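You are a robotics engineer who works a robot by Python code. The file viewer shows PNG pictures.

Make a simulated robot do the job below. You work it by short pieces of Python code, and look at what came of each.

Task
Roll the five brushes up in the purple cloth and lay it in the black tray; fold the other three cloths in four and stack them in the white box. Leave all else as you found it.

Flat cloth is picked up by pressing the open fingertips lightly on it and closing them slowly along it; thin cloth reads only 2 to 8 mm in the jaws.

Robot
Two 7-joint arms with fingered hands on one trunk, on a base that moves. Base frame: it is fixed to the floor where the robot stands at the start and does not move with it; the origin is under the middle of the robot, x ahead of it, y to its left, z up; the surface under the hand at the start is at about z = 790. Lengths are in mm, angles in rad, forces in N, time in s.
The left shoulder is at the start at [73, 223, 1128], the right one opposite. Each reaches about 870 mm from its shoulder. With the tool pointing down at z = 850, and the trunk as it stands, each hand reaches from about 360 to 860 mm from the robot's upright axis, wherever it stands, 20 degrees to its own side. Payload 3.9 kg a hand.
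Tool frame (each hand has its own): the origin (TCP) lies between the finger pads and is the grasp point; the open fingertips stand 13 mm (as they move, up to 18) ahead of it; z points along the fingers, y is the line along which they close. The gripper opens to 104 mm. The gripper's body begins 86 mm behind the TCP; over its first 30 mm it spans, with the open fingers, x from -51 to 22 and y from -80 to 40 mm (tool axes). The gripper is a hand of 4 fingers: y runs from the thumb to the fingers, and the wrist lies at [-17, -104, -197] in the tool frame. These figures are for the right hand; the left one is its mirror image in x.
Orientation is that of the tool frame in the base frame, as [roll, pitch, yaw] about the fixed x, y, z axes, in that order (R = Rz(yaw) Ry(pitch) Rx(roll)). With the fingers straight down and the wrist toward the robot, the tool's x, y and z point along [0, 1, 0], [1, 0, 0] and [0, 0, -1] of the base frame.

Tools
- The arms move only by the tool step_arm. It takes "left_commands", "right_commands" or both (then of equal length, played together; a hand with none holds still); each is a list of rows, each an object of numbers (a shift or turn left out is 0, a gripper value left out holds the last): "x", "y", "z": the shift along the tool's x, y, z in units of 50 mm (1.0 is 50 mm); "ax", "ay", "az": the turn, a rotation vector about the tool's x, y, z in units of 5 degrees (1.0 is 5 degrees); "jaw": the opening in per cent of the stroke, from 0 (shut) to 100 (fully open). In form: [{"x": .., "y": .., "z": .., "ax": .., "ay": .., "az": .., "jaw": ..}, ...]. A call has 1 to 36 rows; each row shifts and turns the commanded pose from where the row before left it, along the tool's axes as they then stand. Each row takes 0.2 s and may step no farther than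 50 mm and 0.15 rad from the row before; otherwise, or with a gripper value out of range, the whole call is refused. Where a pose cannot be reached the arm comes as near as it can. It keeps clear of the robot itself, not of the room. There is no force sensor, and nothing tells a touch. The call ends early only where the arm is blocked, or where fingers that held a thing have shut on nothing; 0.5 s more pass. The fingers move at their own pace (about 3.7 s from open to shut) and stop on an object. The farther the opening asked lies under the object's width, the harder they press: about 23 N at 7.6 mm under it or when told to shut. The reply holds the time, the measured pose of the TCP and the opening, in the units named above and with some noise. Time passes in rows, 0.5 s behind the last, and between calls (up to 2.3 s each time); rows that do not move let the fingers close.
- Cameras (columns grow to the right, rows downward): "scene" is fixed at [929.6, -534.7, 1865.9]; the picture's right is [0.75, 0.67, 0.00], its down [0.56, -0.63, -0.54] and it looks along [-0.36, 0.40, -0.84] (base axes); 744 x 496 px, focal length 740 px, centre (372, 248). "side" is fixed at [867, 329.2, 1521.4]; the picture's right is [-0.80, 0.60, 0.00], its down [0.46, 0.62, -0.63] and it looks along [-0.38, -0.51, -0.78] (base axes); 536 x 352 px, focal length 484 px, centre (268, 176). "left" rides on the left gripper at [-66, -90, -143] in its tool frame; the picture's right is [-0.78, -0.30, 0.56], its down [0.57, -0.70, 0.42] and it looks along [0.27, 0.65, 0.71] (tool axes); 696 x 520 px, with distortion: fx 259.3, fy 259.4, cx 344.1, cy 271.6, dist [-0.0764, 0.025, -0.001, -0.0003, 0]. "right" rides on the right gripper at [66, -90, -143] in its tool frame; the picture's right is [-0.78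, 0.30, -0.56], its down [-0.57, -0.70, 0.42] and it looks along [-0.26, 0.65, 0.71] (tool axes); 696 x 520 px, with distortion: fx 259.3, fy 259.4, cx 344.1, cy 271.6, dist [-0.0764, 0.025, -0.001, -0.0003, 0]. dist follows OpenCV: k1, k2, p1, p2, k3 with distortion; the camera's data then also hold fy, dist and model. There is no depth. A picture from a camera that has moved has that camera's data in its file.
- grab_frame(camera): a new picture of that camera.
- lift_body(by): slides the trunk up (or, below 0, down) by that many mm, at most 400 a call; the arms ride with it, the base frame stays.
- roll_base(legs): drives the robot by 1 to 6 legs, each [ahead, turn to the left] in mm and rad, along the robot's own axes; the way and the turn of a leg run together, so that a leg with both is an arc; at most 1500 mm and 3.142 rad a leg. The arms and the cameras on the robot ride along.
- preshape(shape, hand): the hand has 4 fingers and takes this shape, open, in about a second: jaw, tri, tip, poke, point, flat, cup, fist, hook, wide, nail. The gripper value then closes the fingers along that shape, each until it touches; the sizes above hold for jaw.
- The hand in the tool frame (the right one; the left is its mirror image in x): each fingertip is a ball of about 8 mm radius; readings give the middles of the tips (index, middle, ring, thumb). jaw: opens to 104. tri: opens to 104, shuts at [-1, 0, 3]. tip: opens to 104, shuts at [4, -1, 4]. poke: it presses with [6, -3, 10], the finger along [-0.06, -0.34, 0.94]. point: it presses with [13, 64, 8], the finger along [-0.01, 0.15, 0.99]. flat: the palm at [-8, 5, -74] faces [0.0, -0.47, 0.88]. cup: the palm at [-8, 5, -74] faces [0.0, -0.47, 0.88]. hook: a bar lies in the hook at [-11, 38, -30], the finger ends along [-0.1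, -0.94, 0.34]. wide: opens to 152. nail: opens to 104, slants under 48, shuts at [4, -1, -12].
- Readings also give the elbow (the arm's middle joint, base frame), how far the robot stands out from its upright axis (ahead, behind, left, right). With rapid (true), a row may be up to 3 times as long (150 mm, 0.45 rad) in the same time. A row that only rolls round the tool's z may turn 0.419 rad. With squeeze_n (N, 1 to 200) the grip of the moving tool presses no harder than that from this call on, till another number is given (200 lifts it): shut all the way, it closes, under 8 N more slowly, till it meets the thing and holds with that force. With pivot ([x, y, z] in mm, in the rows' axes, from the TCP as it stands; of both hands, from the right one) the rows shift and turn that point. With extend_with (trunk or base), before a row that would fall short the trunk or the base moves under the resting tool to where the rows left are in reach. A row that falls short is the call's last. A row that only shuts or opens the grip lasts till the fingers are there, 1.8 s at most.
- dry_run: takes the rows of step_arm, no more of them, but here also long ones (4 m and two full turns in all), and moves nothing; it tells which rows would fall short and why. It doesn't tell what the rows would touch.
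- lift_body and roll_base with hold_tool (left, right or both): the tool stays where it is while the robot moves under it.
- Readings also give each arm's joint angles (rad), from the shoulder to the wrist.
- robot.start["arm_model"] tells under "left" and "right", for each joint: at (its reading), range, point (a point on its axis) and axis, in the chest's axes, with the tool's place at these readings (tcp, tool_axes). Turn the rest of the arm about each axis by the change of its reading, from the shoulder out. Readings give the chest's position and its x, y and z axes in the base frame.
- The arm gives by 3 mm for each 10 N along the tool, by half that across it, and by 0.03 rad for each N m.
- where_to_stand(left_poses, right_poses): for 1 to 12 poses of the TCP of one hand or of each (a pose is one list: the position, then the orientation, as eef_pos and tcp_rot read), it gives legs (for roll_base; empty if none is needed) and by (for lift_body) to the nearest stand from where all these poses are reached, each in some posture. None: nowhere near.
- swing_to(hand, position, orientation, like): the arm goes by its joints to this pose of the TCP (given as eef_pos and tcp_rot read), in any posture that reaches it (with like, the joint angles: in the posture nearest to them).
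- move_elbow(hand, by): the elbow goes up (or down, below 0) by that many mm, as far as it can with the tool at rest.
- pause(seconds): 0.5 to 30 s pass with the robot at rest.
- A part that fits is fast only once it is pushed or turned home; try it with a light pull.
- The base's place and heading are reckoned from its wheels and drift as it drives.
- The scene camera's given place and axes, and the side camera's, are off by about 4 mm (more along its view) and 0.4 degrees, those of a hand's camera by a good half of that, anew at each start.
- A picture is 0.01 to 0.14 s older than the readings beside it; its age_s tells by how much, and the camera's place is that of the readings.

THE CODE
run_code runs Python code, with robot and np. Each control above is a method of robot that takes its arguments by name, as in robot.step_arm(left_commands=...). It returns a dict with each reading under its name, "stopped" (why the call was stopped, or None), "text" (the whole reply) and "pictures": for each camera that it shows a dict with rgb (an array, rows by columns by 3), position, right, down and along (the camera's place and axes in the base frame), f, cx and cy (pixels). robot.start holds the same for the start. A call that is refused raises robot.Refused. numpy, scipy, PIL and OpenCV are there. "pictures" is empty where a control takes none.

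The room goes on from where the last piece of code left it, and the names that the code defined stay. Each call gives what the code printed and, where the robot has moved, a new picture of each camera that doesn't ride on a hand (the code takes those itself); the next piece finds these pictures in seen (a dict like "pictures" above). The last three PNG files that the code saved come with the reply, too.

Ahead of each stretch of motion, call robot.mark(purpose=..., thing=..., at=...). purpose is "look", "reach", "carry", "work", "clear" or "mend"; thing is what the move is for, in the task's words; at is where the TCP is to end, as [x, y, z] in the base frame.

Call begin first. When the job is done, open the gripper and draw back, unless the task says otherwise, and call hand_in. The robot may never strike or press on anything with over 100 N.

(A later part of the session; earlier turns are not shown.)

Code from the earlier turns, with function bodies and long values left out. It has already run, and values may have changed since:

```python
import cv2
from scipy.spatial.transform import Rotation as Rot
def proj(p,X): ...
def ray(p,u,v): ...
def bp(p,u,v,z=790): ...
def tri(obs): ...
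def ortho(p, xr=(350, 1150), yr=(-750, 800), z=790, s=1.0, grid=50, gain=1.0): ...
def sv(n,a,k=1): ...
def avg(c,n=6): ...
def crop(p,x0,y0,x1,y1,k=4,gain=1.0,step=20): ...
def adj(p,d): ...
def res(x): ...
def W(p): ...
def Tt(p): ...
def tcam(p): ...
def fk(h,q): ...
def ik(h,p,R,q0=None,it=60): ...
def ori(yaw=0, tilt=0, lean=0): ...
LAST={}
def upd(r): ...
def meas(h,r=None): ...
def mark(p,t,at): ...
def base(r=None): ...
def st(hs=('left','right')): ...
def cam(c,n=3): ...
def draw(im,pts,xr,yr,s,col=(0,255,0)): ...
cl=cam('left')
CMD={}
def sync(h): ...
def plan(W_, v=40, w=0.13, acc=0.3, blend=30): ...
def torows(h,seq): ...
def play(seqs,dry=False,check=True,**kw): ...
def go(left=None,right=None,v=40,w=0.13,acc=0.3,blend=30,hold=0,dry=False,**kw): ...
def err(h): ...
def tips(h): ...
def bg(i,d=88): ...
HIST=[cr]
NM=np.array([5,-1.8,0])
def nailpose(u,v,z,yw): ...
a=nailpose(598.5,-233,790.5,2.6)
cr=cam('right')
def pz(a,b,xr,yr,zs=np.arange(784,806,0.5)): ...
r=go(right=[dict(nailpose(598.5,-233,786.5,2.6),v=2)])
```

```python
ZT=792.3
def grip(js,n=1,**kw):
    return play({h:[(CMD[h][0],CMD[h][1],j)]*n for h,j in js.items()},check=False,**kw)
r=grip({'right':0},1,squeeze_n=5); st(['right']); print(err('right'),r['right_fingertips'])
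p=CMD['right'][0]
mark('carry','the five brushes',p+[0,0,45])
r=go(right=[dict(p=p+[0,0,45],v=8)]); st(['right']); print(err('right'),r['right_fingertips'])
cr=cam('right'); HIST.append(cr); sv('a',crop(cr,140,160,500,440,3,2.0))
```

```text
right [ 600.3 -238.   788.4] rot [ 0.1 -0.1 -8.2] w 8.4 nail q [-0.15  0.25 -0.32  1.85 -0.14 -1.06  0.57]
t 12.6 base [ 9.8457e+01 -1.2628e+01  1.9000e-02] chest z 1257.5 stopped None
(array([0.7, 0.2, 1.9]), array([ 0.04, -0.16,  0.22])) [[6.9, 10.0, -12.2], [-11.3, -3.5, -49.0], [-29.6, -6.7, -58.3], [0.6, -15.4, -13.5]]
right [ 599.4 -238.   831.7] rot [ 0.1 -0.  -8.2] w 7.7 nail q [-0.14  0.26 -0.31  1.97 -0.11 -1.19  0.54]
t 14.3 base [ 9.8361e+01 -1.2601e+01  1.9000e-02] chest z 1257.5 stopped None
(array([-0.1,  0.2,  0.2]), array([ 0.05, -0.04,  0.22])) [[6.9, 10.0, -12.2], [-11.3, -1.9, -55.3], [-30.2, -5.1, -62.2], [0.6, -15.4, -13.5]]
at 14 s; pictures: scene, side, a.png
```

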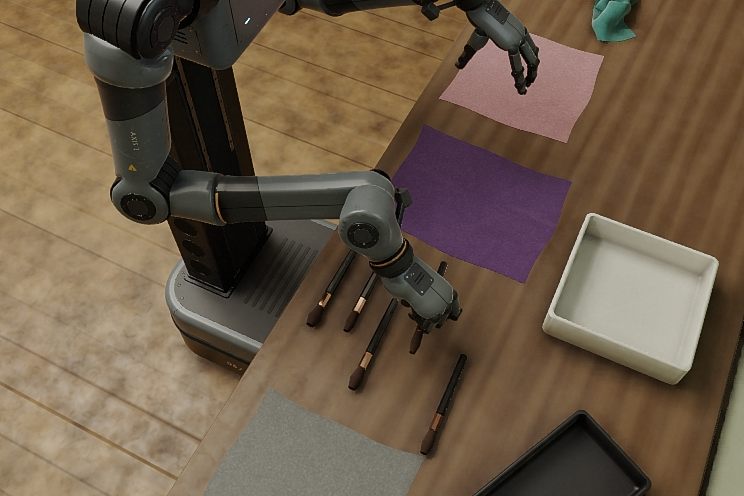

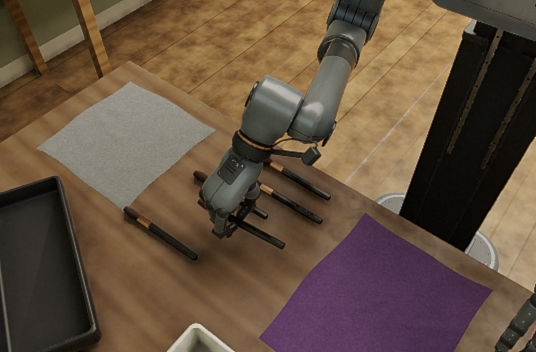

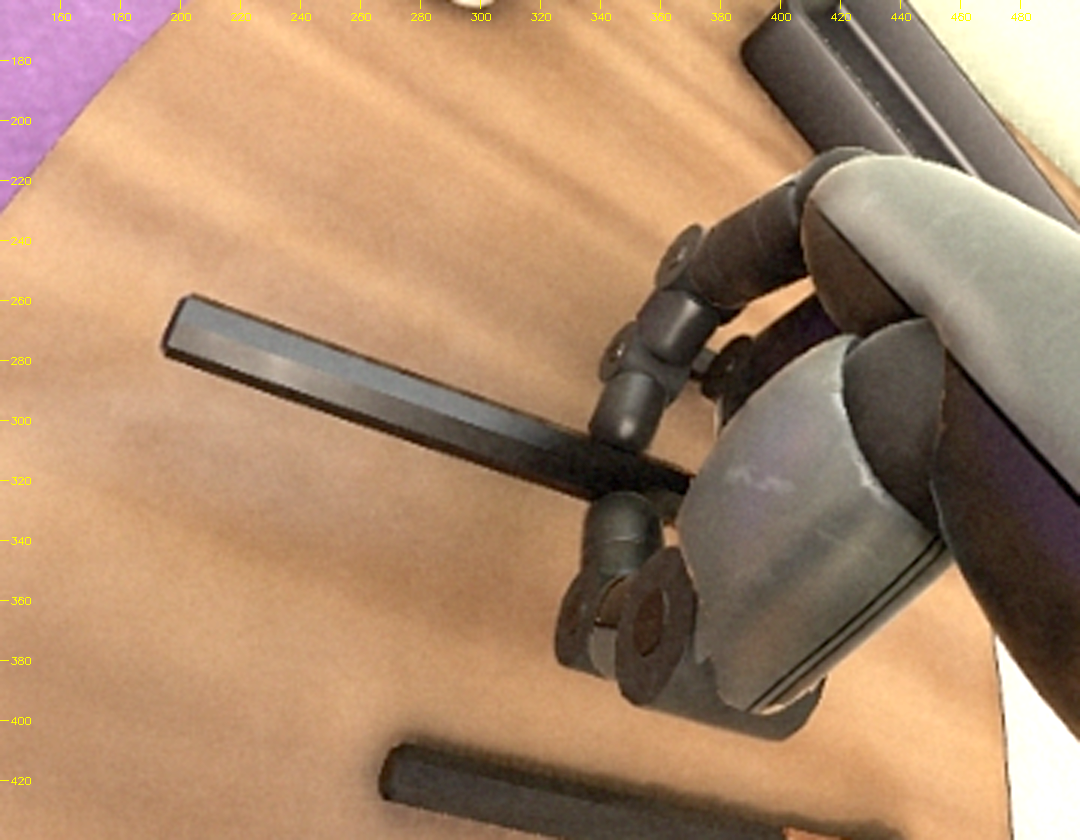

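```python
cs=cam('scene'); cd=cam('side')
sv('a',np.hstack([crop(cs,390,240,470,370,6,1.5),crop(cd,190,170,320,300,6,1.5)]))
m=tips('right')[[0,3]].mean(0); print(m)
X,e=tri([(cr,200.5,268),(cd,283.5,245),(cs,443.5,263)]); print(X,e, X-m)
print(bp(cr,200.5,268,m[2]-2))
```

```text
[ 597.29269667 -233.92751115  844.55214115]
[ 582.75678978 -145.98073025  845.10386657] [1.2, 0.4, 1.3] [-14.53590689  87.9467809    0.55172541]
[ 585.11306329 -144.96598175  842.55214115]
at 14 s; pictures: a.png
```

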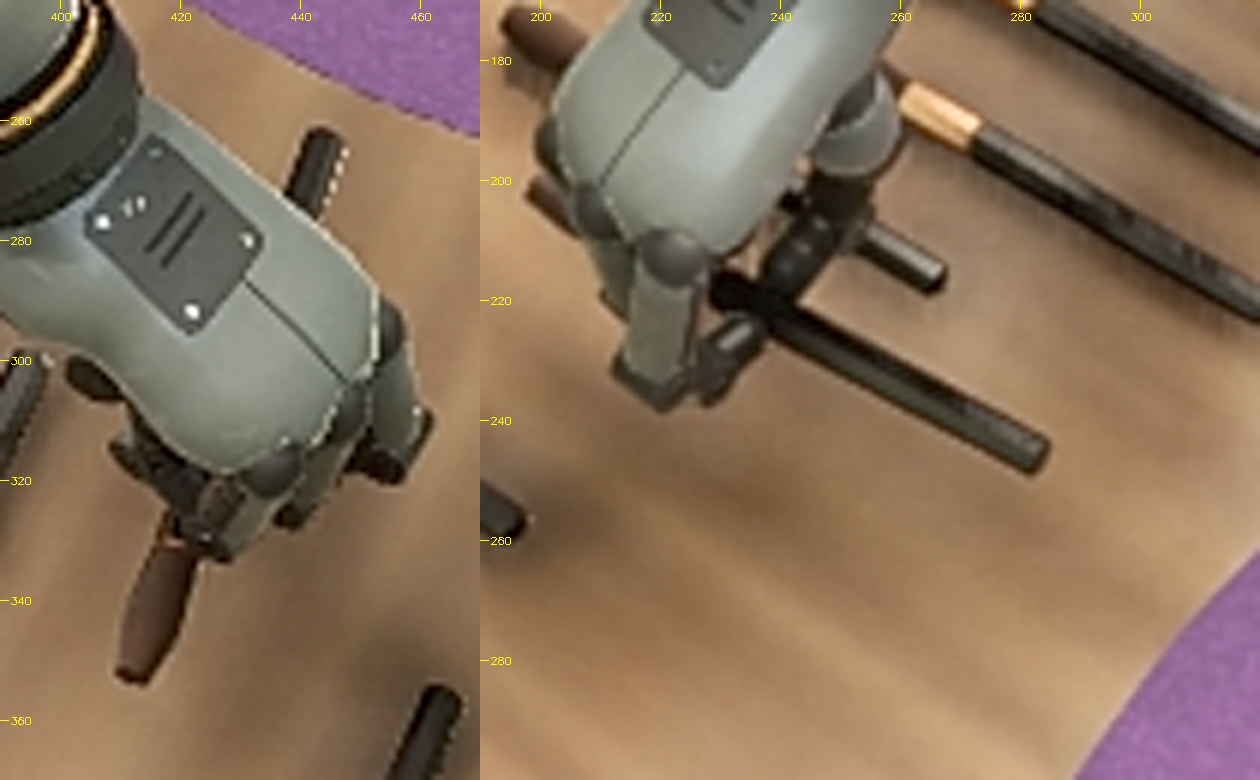

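```python
A=bp(cs,443.5,263.5,844);B=bp(cs,412.5,353,844); print(A,B,np.degrees(np.arctan2((B-A)[0],-(B-A)[1])),(A+(B-A)*88/169)-m)
REL=16.5; NM=np.array([3.8,-2.7,0])
def nailpose(u,v,z,yw,rel=None):
    R=ori(yw-(REL if rel is None else rel)); p=np.array([u,v,z],float)-R@NM; return dict(p=p,R=R)
a=nailpose(537,28,792.5,-1.3)
mark('carry','the five brushes',a['p'])
r=go(right=[nailpose(537,28,832,-1.3),dict(a,v=10)],v=36,blend=30)
st(['right']); print(err('right'),r['right_fingertips'])
cr=cam('right'); xr=(400,660);yr=(-130,190)
sv('a',ortho(cr,xr,yr,802,4,gain=1.8,grid=20))
```

```text
[ 582.39392402 -147.47027588  844.        ] [ 603.27351415 -313.60313124  844.        ] 7.163379227974582 [-4.02656004 -0.04981368 -0.55214115]
right [538.4  23.9 793.2] rot [  0.2  -0.  -17.5] w 8.4 nail q [ 0.22  0.17 -1.09  1.65 -0.38 -1.52  1.49]
t 17.5 base [ 9.8457e+01 -1.2628e+01  1.9000e-02] chest z 1257.0 stopped None
(array([-0. ,  0.3,  0.7]), array([ 0.15, -0.08,  0.28])) [[6.9, 10.0, -12.2], [-11.3, -1.9, -55.3], [-30.2, -5.1, -62.2], [0.6, -15.4, -13.5]]
at 18 s; pictures: scene, side, a.png
```

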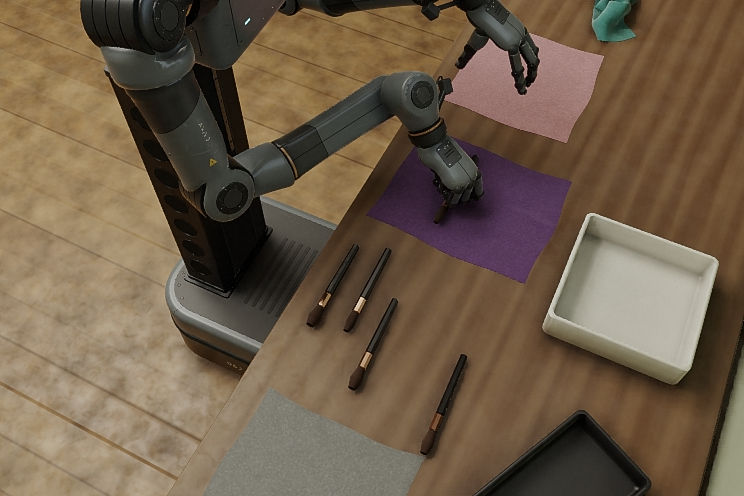

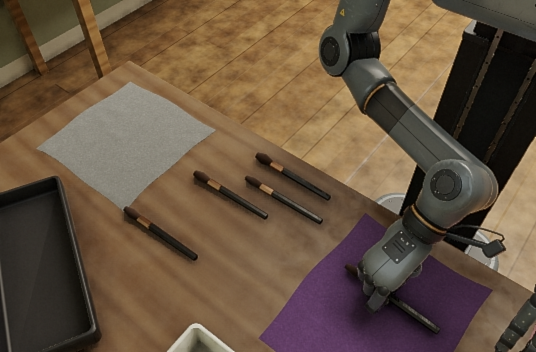

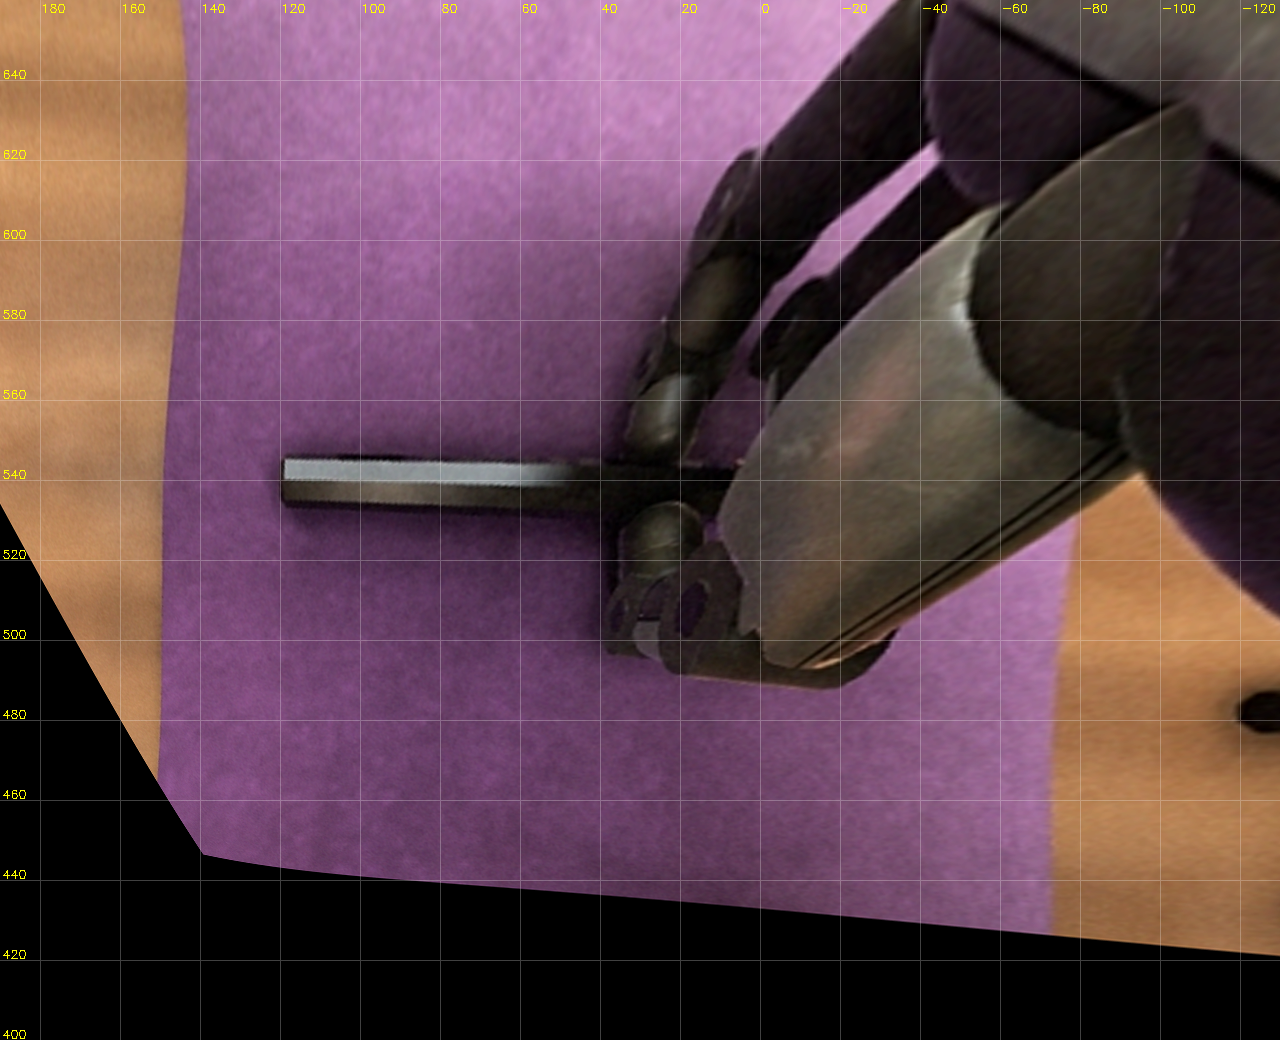

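```python
def release_and_fetch(i,d=88,zup=830):
    p=CMD['right'][0]
    g,yw=bg(i,d); yw-=0.3
    mark('clear','the five brushes',[p[0],p[1],zup])
    grip({'right':22},1)
    a=nailpose(g[0]+0.7,g[1],788.0,yw)
    mark('reach','the five brushes',a['p'])
    go(right=[dict(p=[p[0],p[1],zup],v=14,jaw=25),nailpose(g[0]+0.7,g[1],826,yw),dict(nailpose(g[0]+0.7,g[1],797,yw),v=14,r=4),dict(a,v=4)],v=38,blend=20)
    print('at brush',err('right'),LAST['right_grip_width'])
def pinch_and_carry(u,v,z,yw=-1.3):
    grip({'right':0},1,squeeze_n=5); print('w',LAST['right_grip_width'],LAST['right_fingertips'][0],LAST['right_fingertips'][3])
    p=CMD['right'][0]; a=nailpose(u,v,z,yw)
    mark('carry','the five brushes',a['p'])
    go(right=[dict(p=[p[0],p[1],836],v=8,r=15),nailpose(u,v,z+32,yw),dict(a,v=10)],v=36,blend=22)
    st(['right']); print(err('right'))
def look_brush(z=801):
    global cr,cl,cs,cd
    cr=cam('right'); cs=cam('scene'); cd=cam('side'); xr=(440,620);yr=(-110,170)
    sv('a',ortho(cr,xr,yr,z,4,gain=2.2,grid=20)); sv('b',np.hstack([ortho(cs,xr,yr,z,2.5,gain=2.2,grid=20),ortho(cd,xr,yr,z,2.5,gain=2.2,grid=20)]))
release_and_fetch(1)
pinch_and_carry(506,26,799)
look_brush()
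```

```text
at brush (array([-0. , -0.5,  0.8]), array([-0.14,  0.13, -0.13])) 27.1
w 8.1 [8.7, 9.1, -11.8] [-0.5, -13.1, -13.0]
right [507.1  21.9 799.9] rot [  0.1  -0.  -17.6] w 7.7 nail q [ 0.15  0.19 -1.13  1.73 -0.43 -1.57  1.49]
t 28.4 base [ 9.8361e+01 -1.2601e+01  1.9000e-02] chest z 1257.4 stopped None
(array([-0.3,  0.3,  0.9]), array([ 0.1 , -0.07,  0.22]))
at 29 s; pictures: scene, side, a.png, b.png
```

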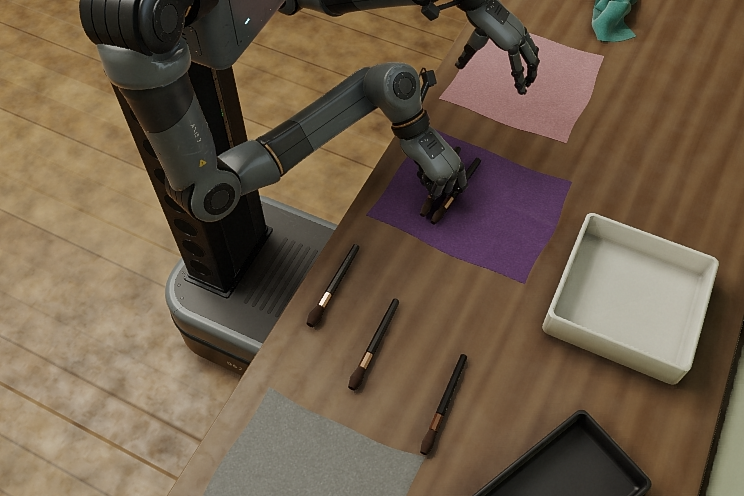

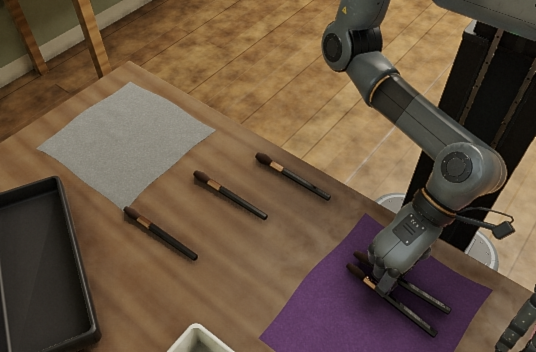

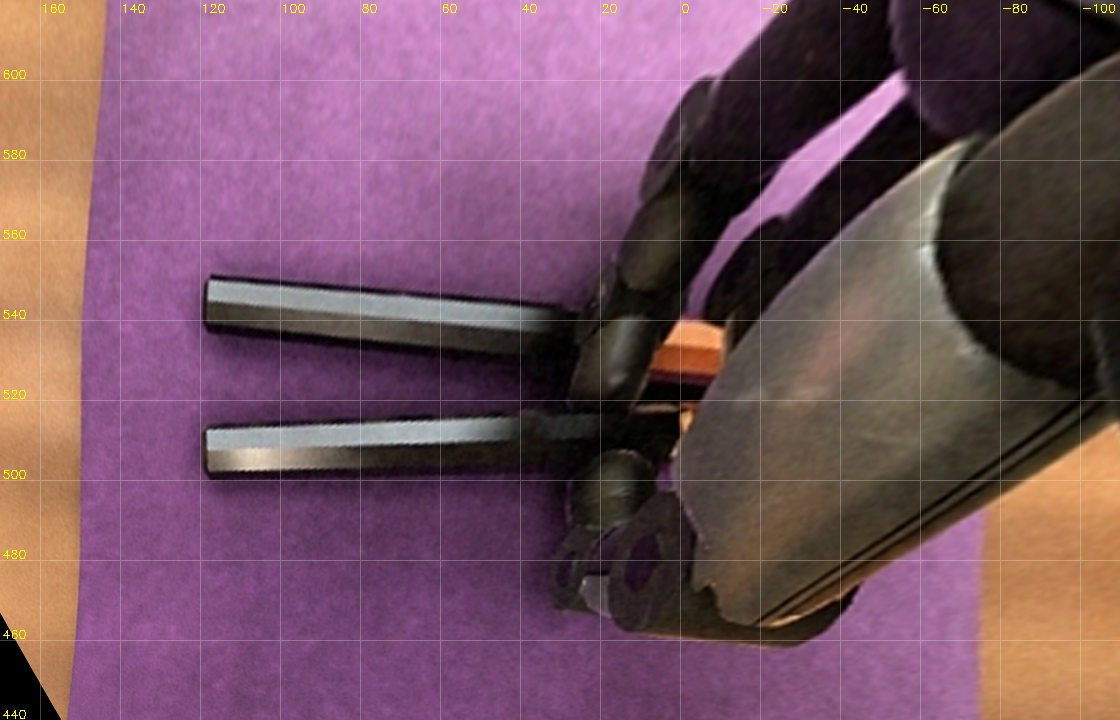

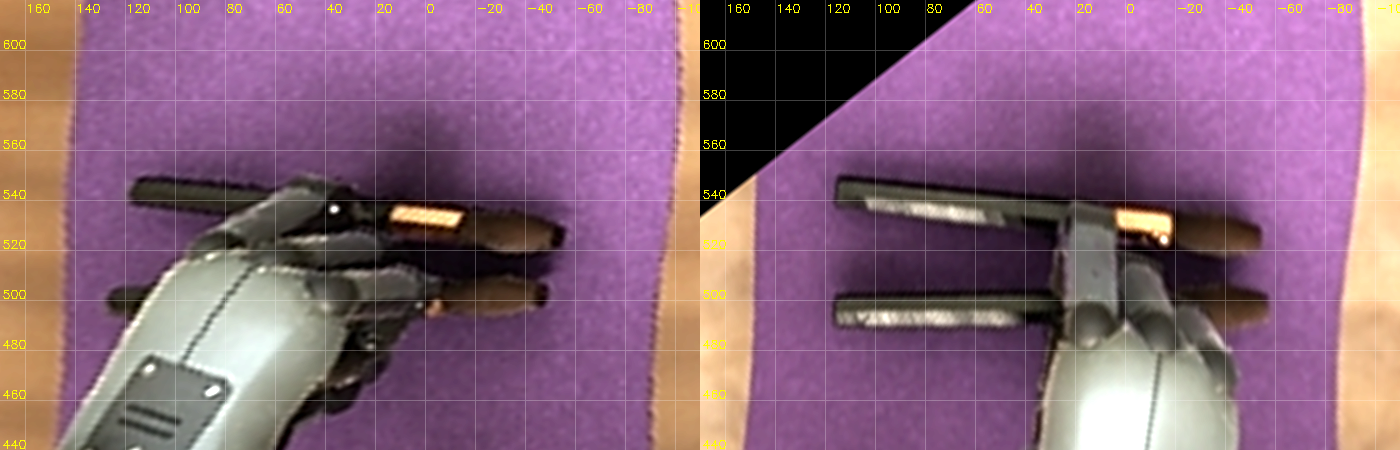

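```python
a=nailpose(505,26,798,-4.3); mark('carry','the five brushes',a['p'])
go(right=[a],v=10)
release_and_fetch(4)
pinch_and_carry(520,20,806,-4)
look_brush()
```

```text
at brush (array([0.3, 0. , 0.2]), array([ 0.2 , -0.15,  0.04])) 26.6
w 8.1 [8.1, 9.2, -11.7] [-0.4, -15.5, -13.1]
right [521.2  15.9 806.8] rot [ -0.1   0.1 -20.5] w 7.5 nail q [ 0.19  0.19 -1.11  1.72 -0.4  -1.6   1.52]
t 41.3 base [ 9.8361e+01 -1.2601e+01  1.9000e-02] chest z 1257.9 stopped None
(array([-0. ,  0.4,  0.8]), array([-0.08,  0.13, -0.  ]))
at 41 s; pictures: scene, side, a.png, b.png
```

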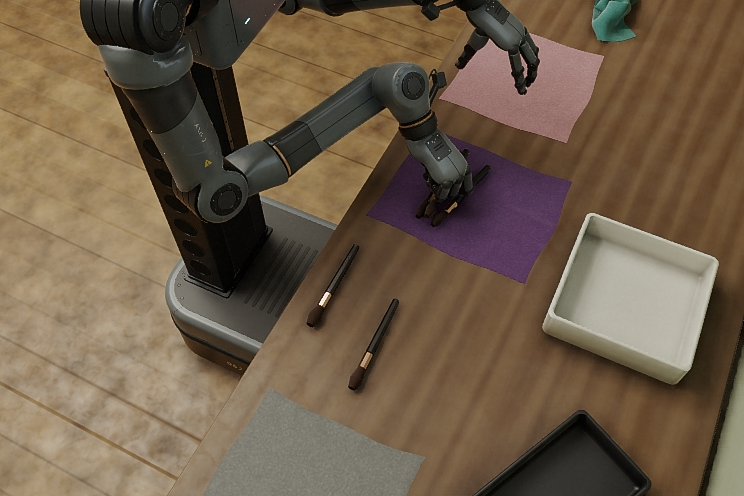

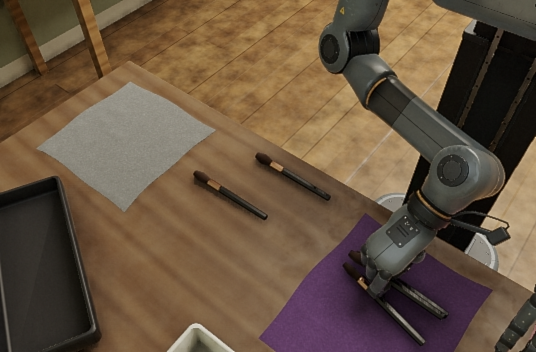

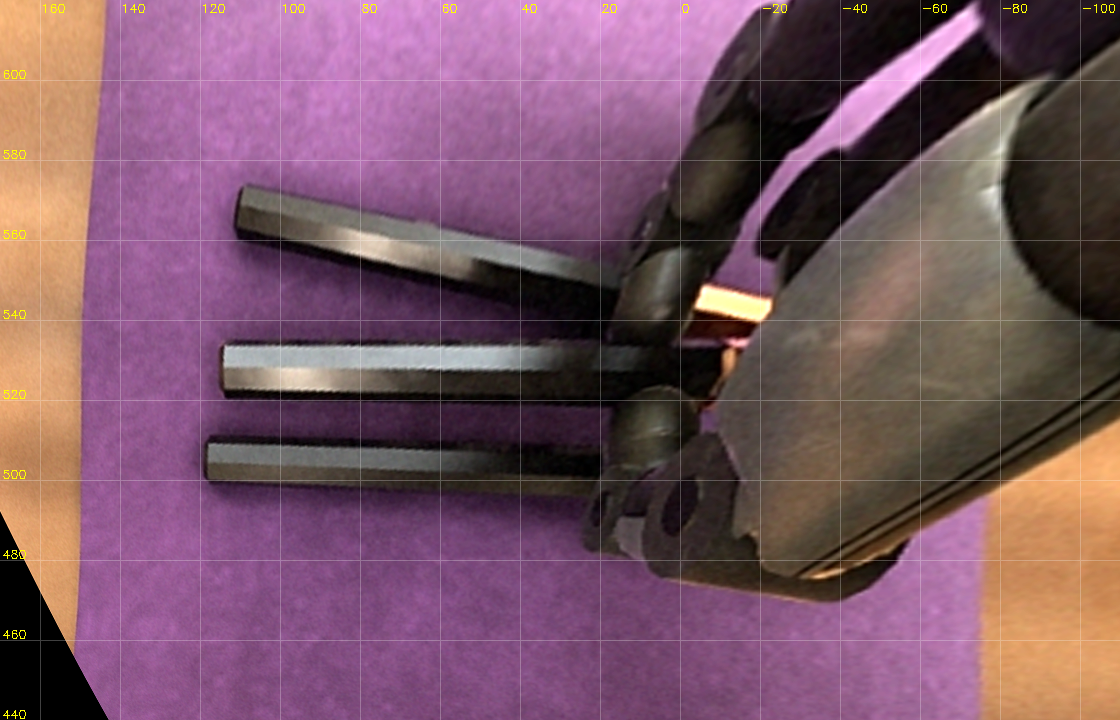

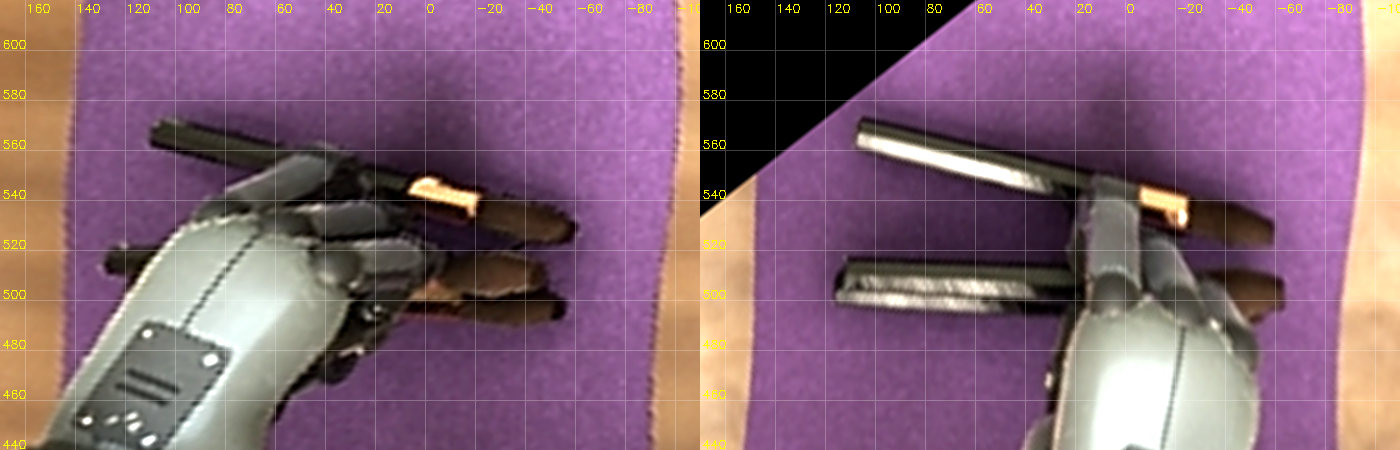

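```python
p=CMD['right'][0]
mark('clear','the five brushes',[p[0],p[1],815])
grip({'right':22},1)
# pinch line square across the handles; tips slant under 48 mm opening
R=ori(-10)
pg=np.array([531,70,826.])
mark('mend','the five brushes',pg)
go(right=[dict(p=[p[0],p[1],826],v=10,jaw=72),dict(p=pg,R=R)],v=12,blend=12,hold=2)
st(['right']); print(LAST['right_fingertips'],tips('right').round(1))
look_brush()
```

```text
right [531.   70.3 826.4] rot [  0.    0.3 -10.2] w 74.8 nail q [ 0.29  0.11 -1.14  1.66 -0.33 -1.57  1.41]
t 44.9 base [ 9.8361e+01 -1.2601e+01  1.9000e-02] chest z 1257.7 stopped None
[[11.2, 44.2, 3.5], [-10.6, -3.0, -45.8], [-30.7, -6.8, -54.5], [-0.2, -47.7, 2.8]] [[576.4  73.5 822.7]
 [526.4  60.3 872.2]
 [519.1  41.2 880.9]
 [484.   78.5 823.9]]
at 45 s; pictures: scene, side, a.png, b.png
```

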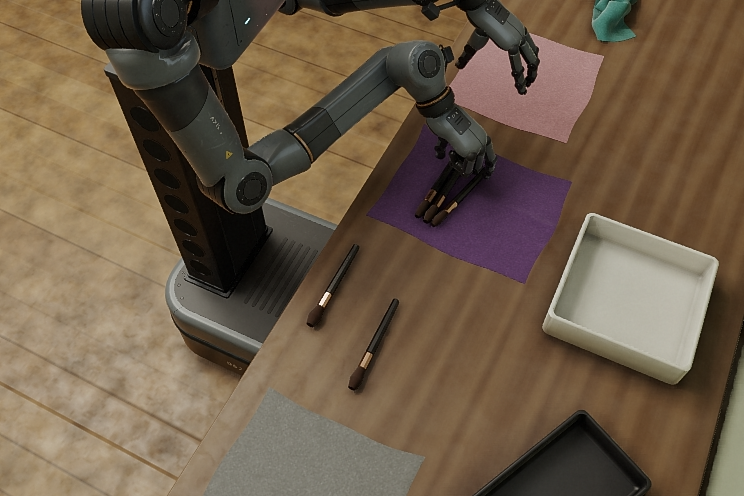

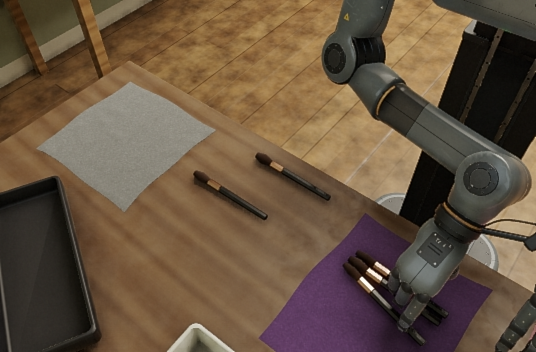

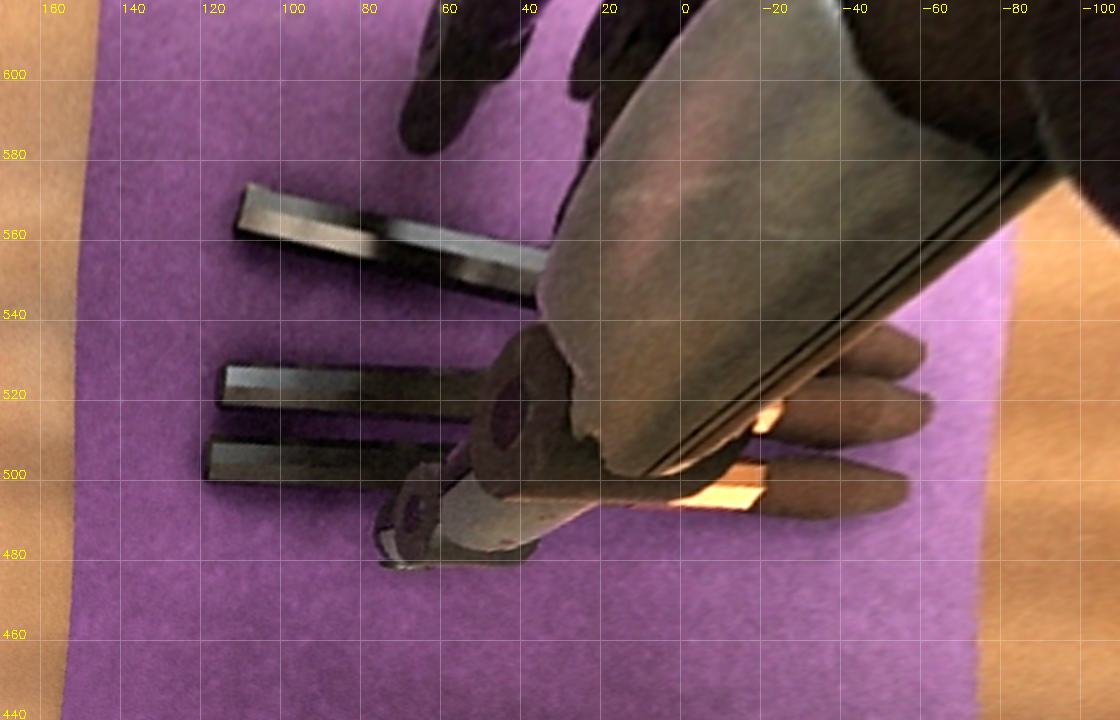

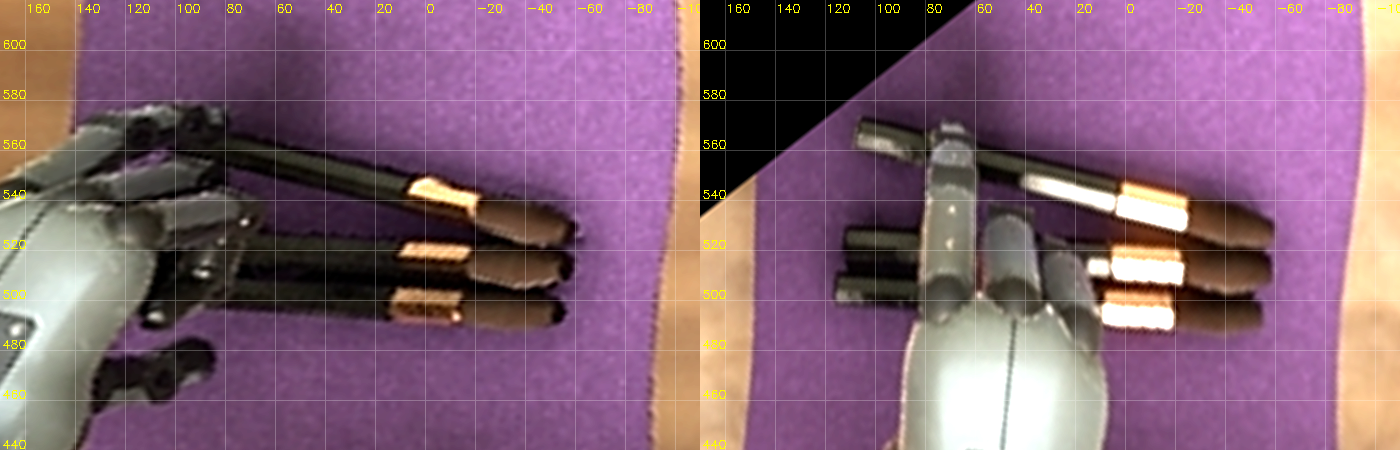

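```python
mark('mend','the five brushes',[503,70,808])
go(right=[dict(p=[533,70,808.2],v=10,r=4),dict(p=[503,70,808.2],v=8)],v=12)
print(err('right'),tips('right').round(1)[[0,3]])
g,yw=bg(0); yw-=0.3; a=nailpose(g[0]+0.7,g[1],787.7,yw)
mark('reach','the five brushes',a['p'])
go(right=[dict(p=[507,70,845],v=14,r=15),dict(p=[500,0,845],jaw=25),nailpose(g[0]+0.7,g[1],828,yw),dict(nailpose(g[0]+0.7,g[1],806,yw),v=7)],v=28,blend=20)
print(LAST['right_grip_width'])
look_brush()
xr=(380,500);yr=(-360,-120); tp=tips('right'); sv('c',draw(ortho(cr,xr,yr,802,4,gain=1.8,grid=20),[tp[0],tp[3]],xr,yr,4))
```

```text
(array([-0.2, -0.2,  0.9]), array([ 0.17,  0.3 , -0.19])) [[548.3  73.  805.4]
 [455.8  78.  806.6]]
24.9
at 51 s; pictures: scene, side, a.png, b.png, c.png
```

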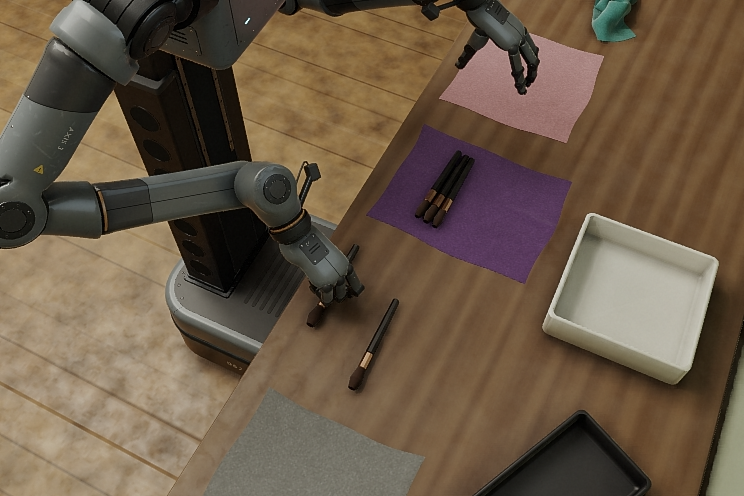

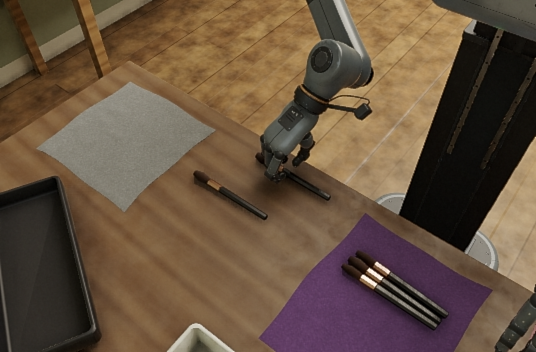

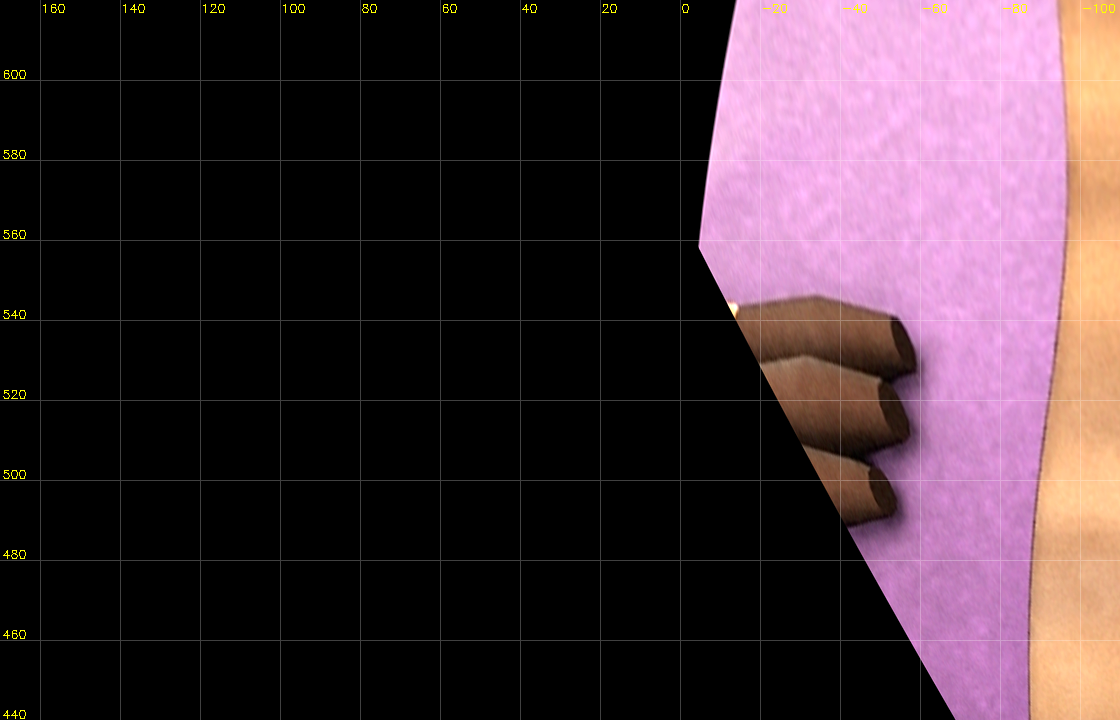

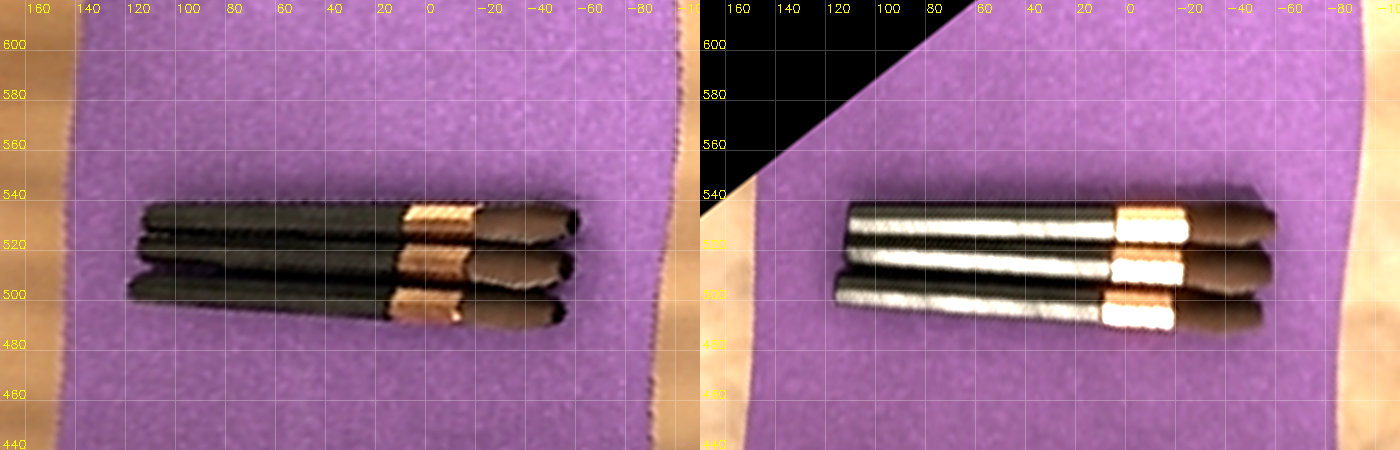

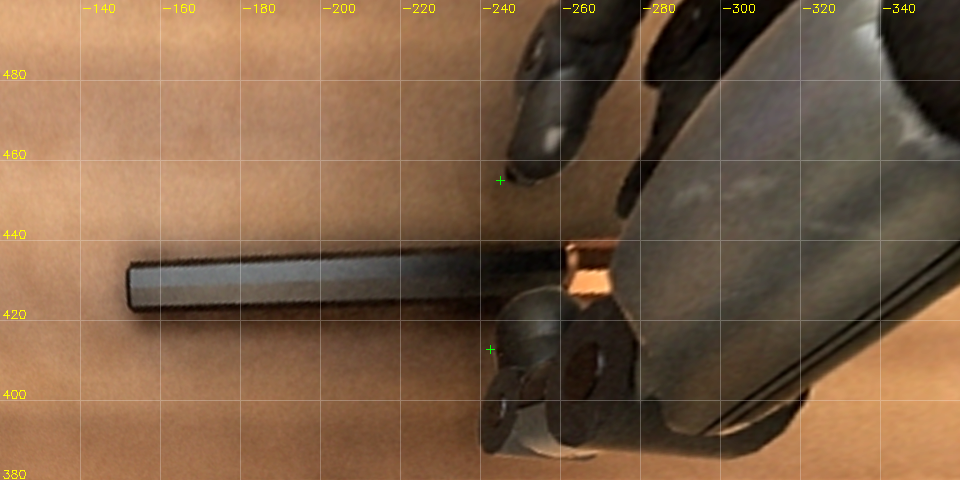

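```python
a=nailpose(431.8,-244,787.7,1.3); mark('reach','the five brushes',a['p'])
go(right=[dict(a,v=6)],v=12); print(err('right'))
pinch_and_carry(511,15,808,-4.3)
look_brush(818)
```

```text
(array([ 0.5, -0.2,  1.5]), array([0.02, 0.09, 0.08]))
w 8.1 [7.2, 8.7, -12.8] [0.2, -15.4, -13.8]
right [512.   10.5 809. ] rot [  0.1   0.1 -20.8] w 7.7 nail q [ 0.17  0.21 -1.12  1.76 -0.4  -1.62  1.53]
t 57.8 base [ 9.8361e+01 -1.2601e+01  1.9000e-02] chest z 1257.7 stopped None
(array([-0.2, -0. ,  1. ]), array([0.14, 0.04, 0.01]))
at 58 s; pictures: scene, side, a.png, b.png
```

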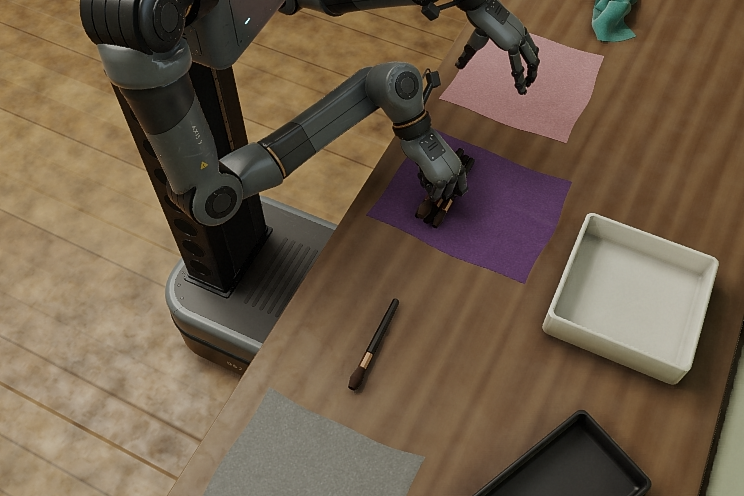

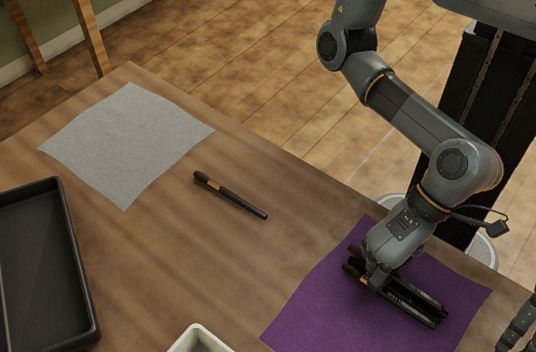

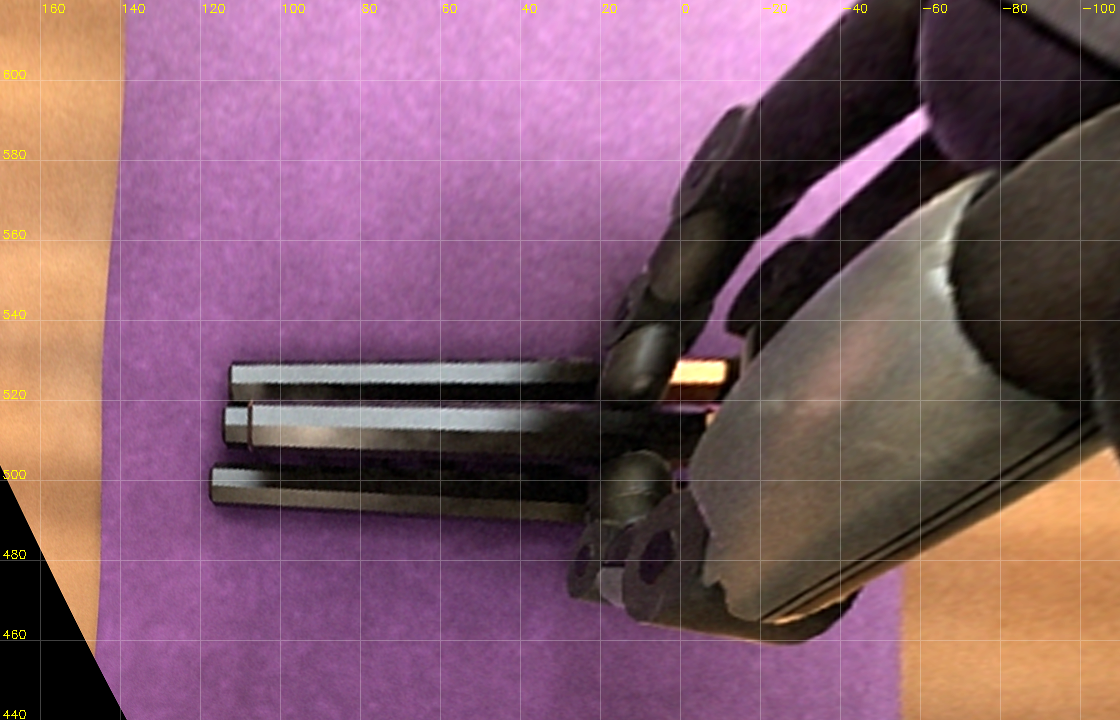

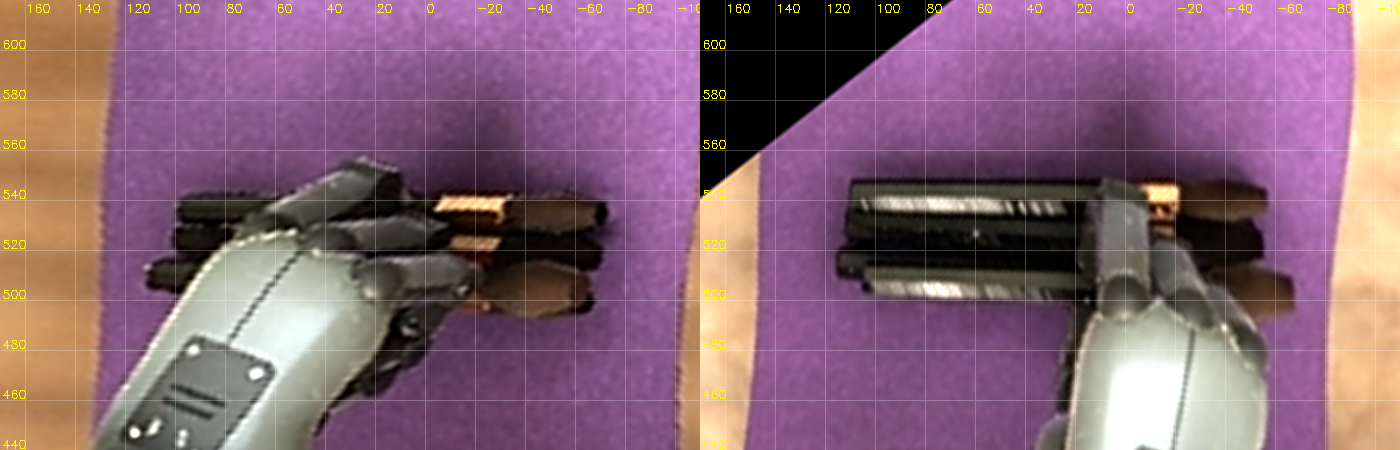

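```python
release_and_fetch(2,zup=842)
grip({'right':0},1,squeeze_n=5); print('w',LAST['right_grip_width'])
p=CMD['right'][0]
NC=np.array([3.8,-2.9,-12.])   # brush centre in the tool frame
def held(u,v,zc,yw,tilt):
    R=Rot.from_euler('y',-tilt,degrees=True).as_matrix()@ori(yw-REL); return dict(p=np.array([u,v,zc])-R@NC,R=R)
a=held(528,13,832,-3.3,-15)
mark('carry','the five brushes',a['p'])
go(right=[dict(p=[p[0],p[1],842],v=8,r=15),held(528,13,860,-3.3,-15),dict(a,v=10)],v=36,blend=22)
st(['right']); print(err('right'),tips('right').round(1)[[0,3]])
look_brush(822)
```

```text
at brush (array([-0. , -0.3,  1. ]), array([ 0.28, -0.05, -0.02])) 26.4
w 7.7
right [526.9   8.8 820.7] rot [ -5.1  13.8 -20.4] w 7.0 nail q [ 0.35  0.22 -1.04  1.75  0.   -1.76  1.45]
t 68.9 base [ 9.8361e+01 -1.2601e+01  1.9000e-02] chest z 1257.3 stopped None
(array([0.6, 0.3, 0.7]), array([-0.  , -0.32,  0.02])) [[539.4  13.4 829.2]
 [515.8  14.1 837.6]]
at 69 s; pictures: scene, side, a.png, b.png
```

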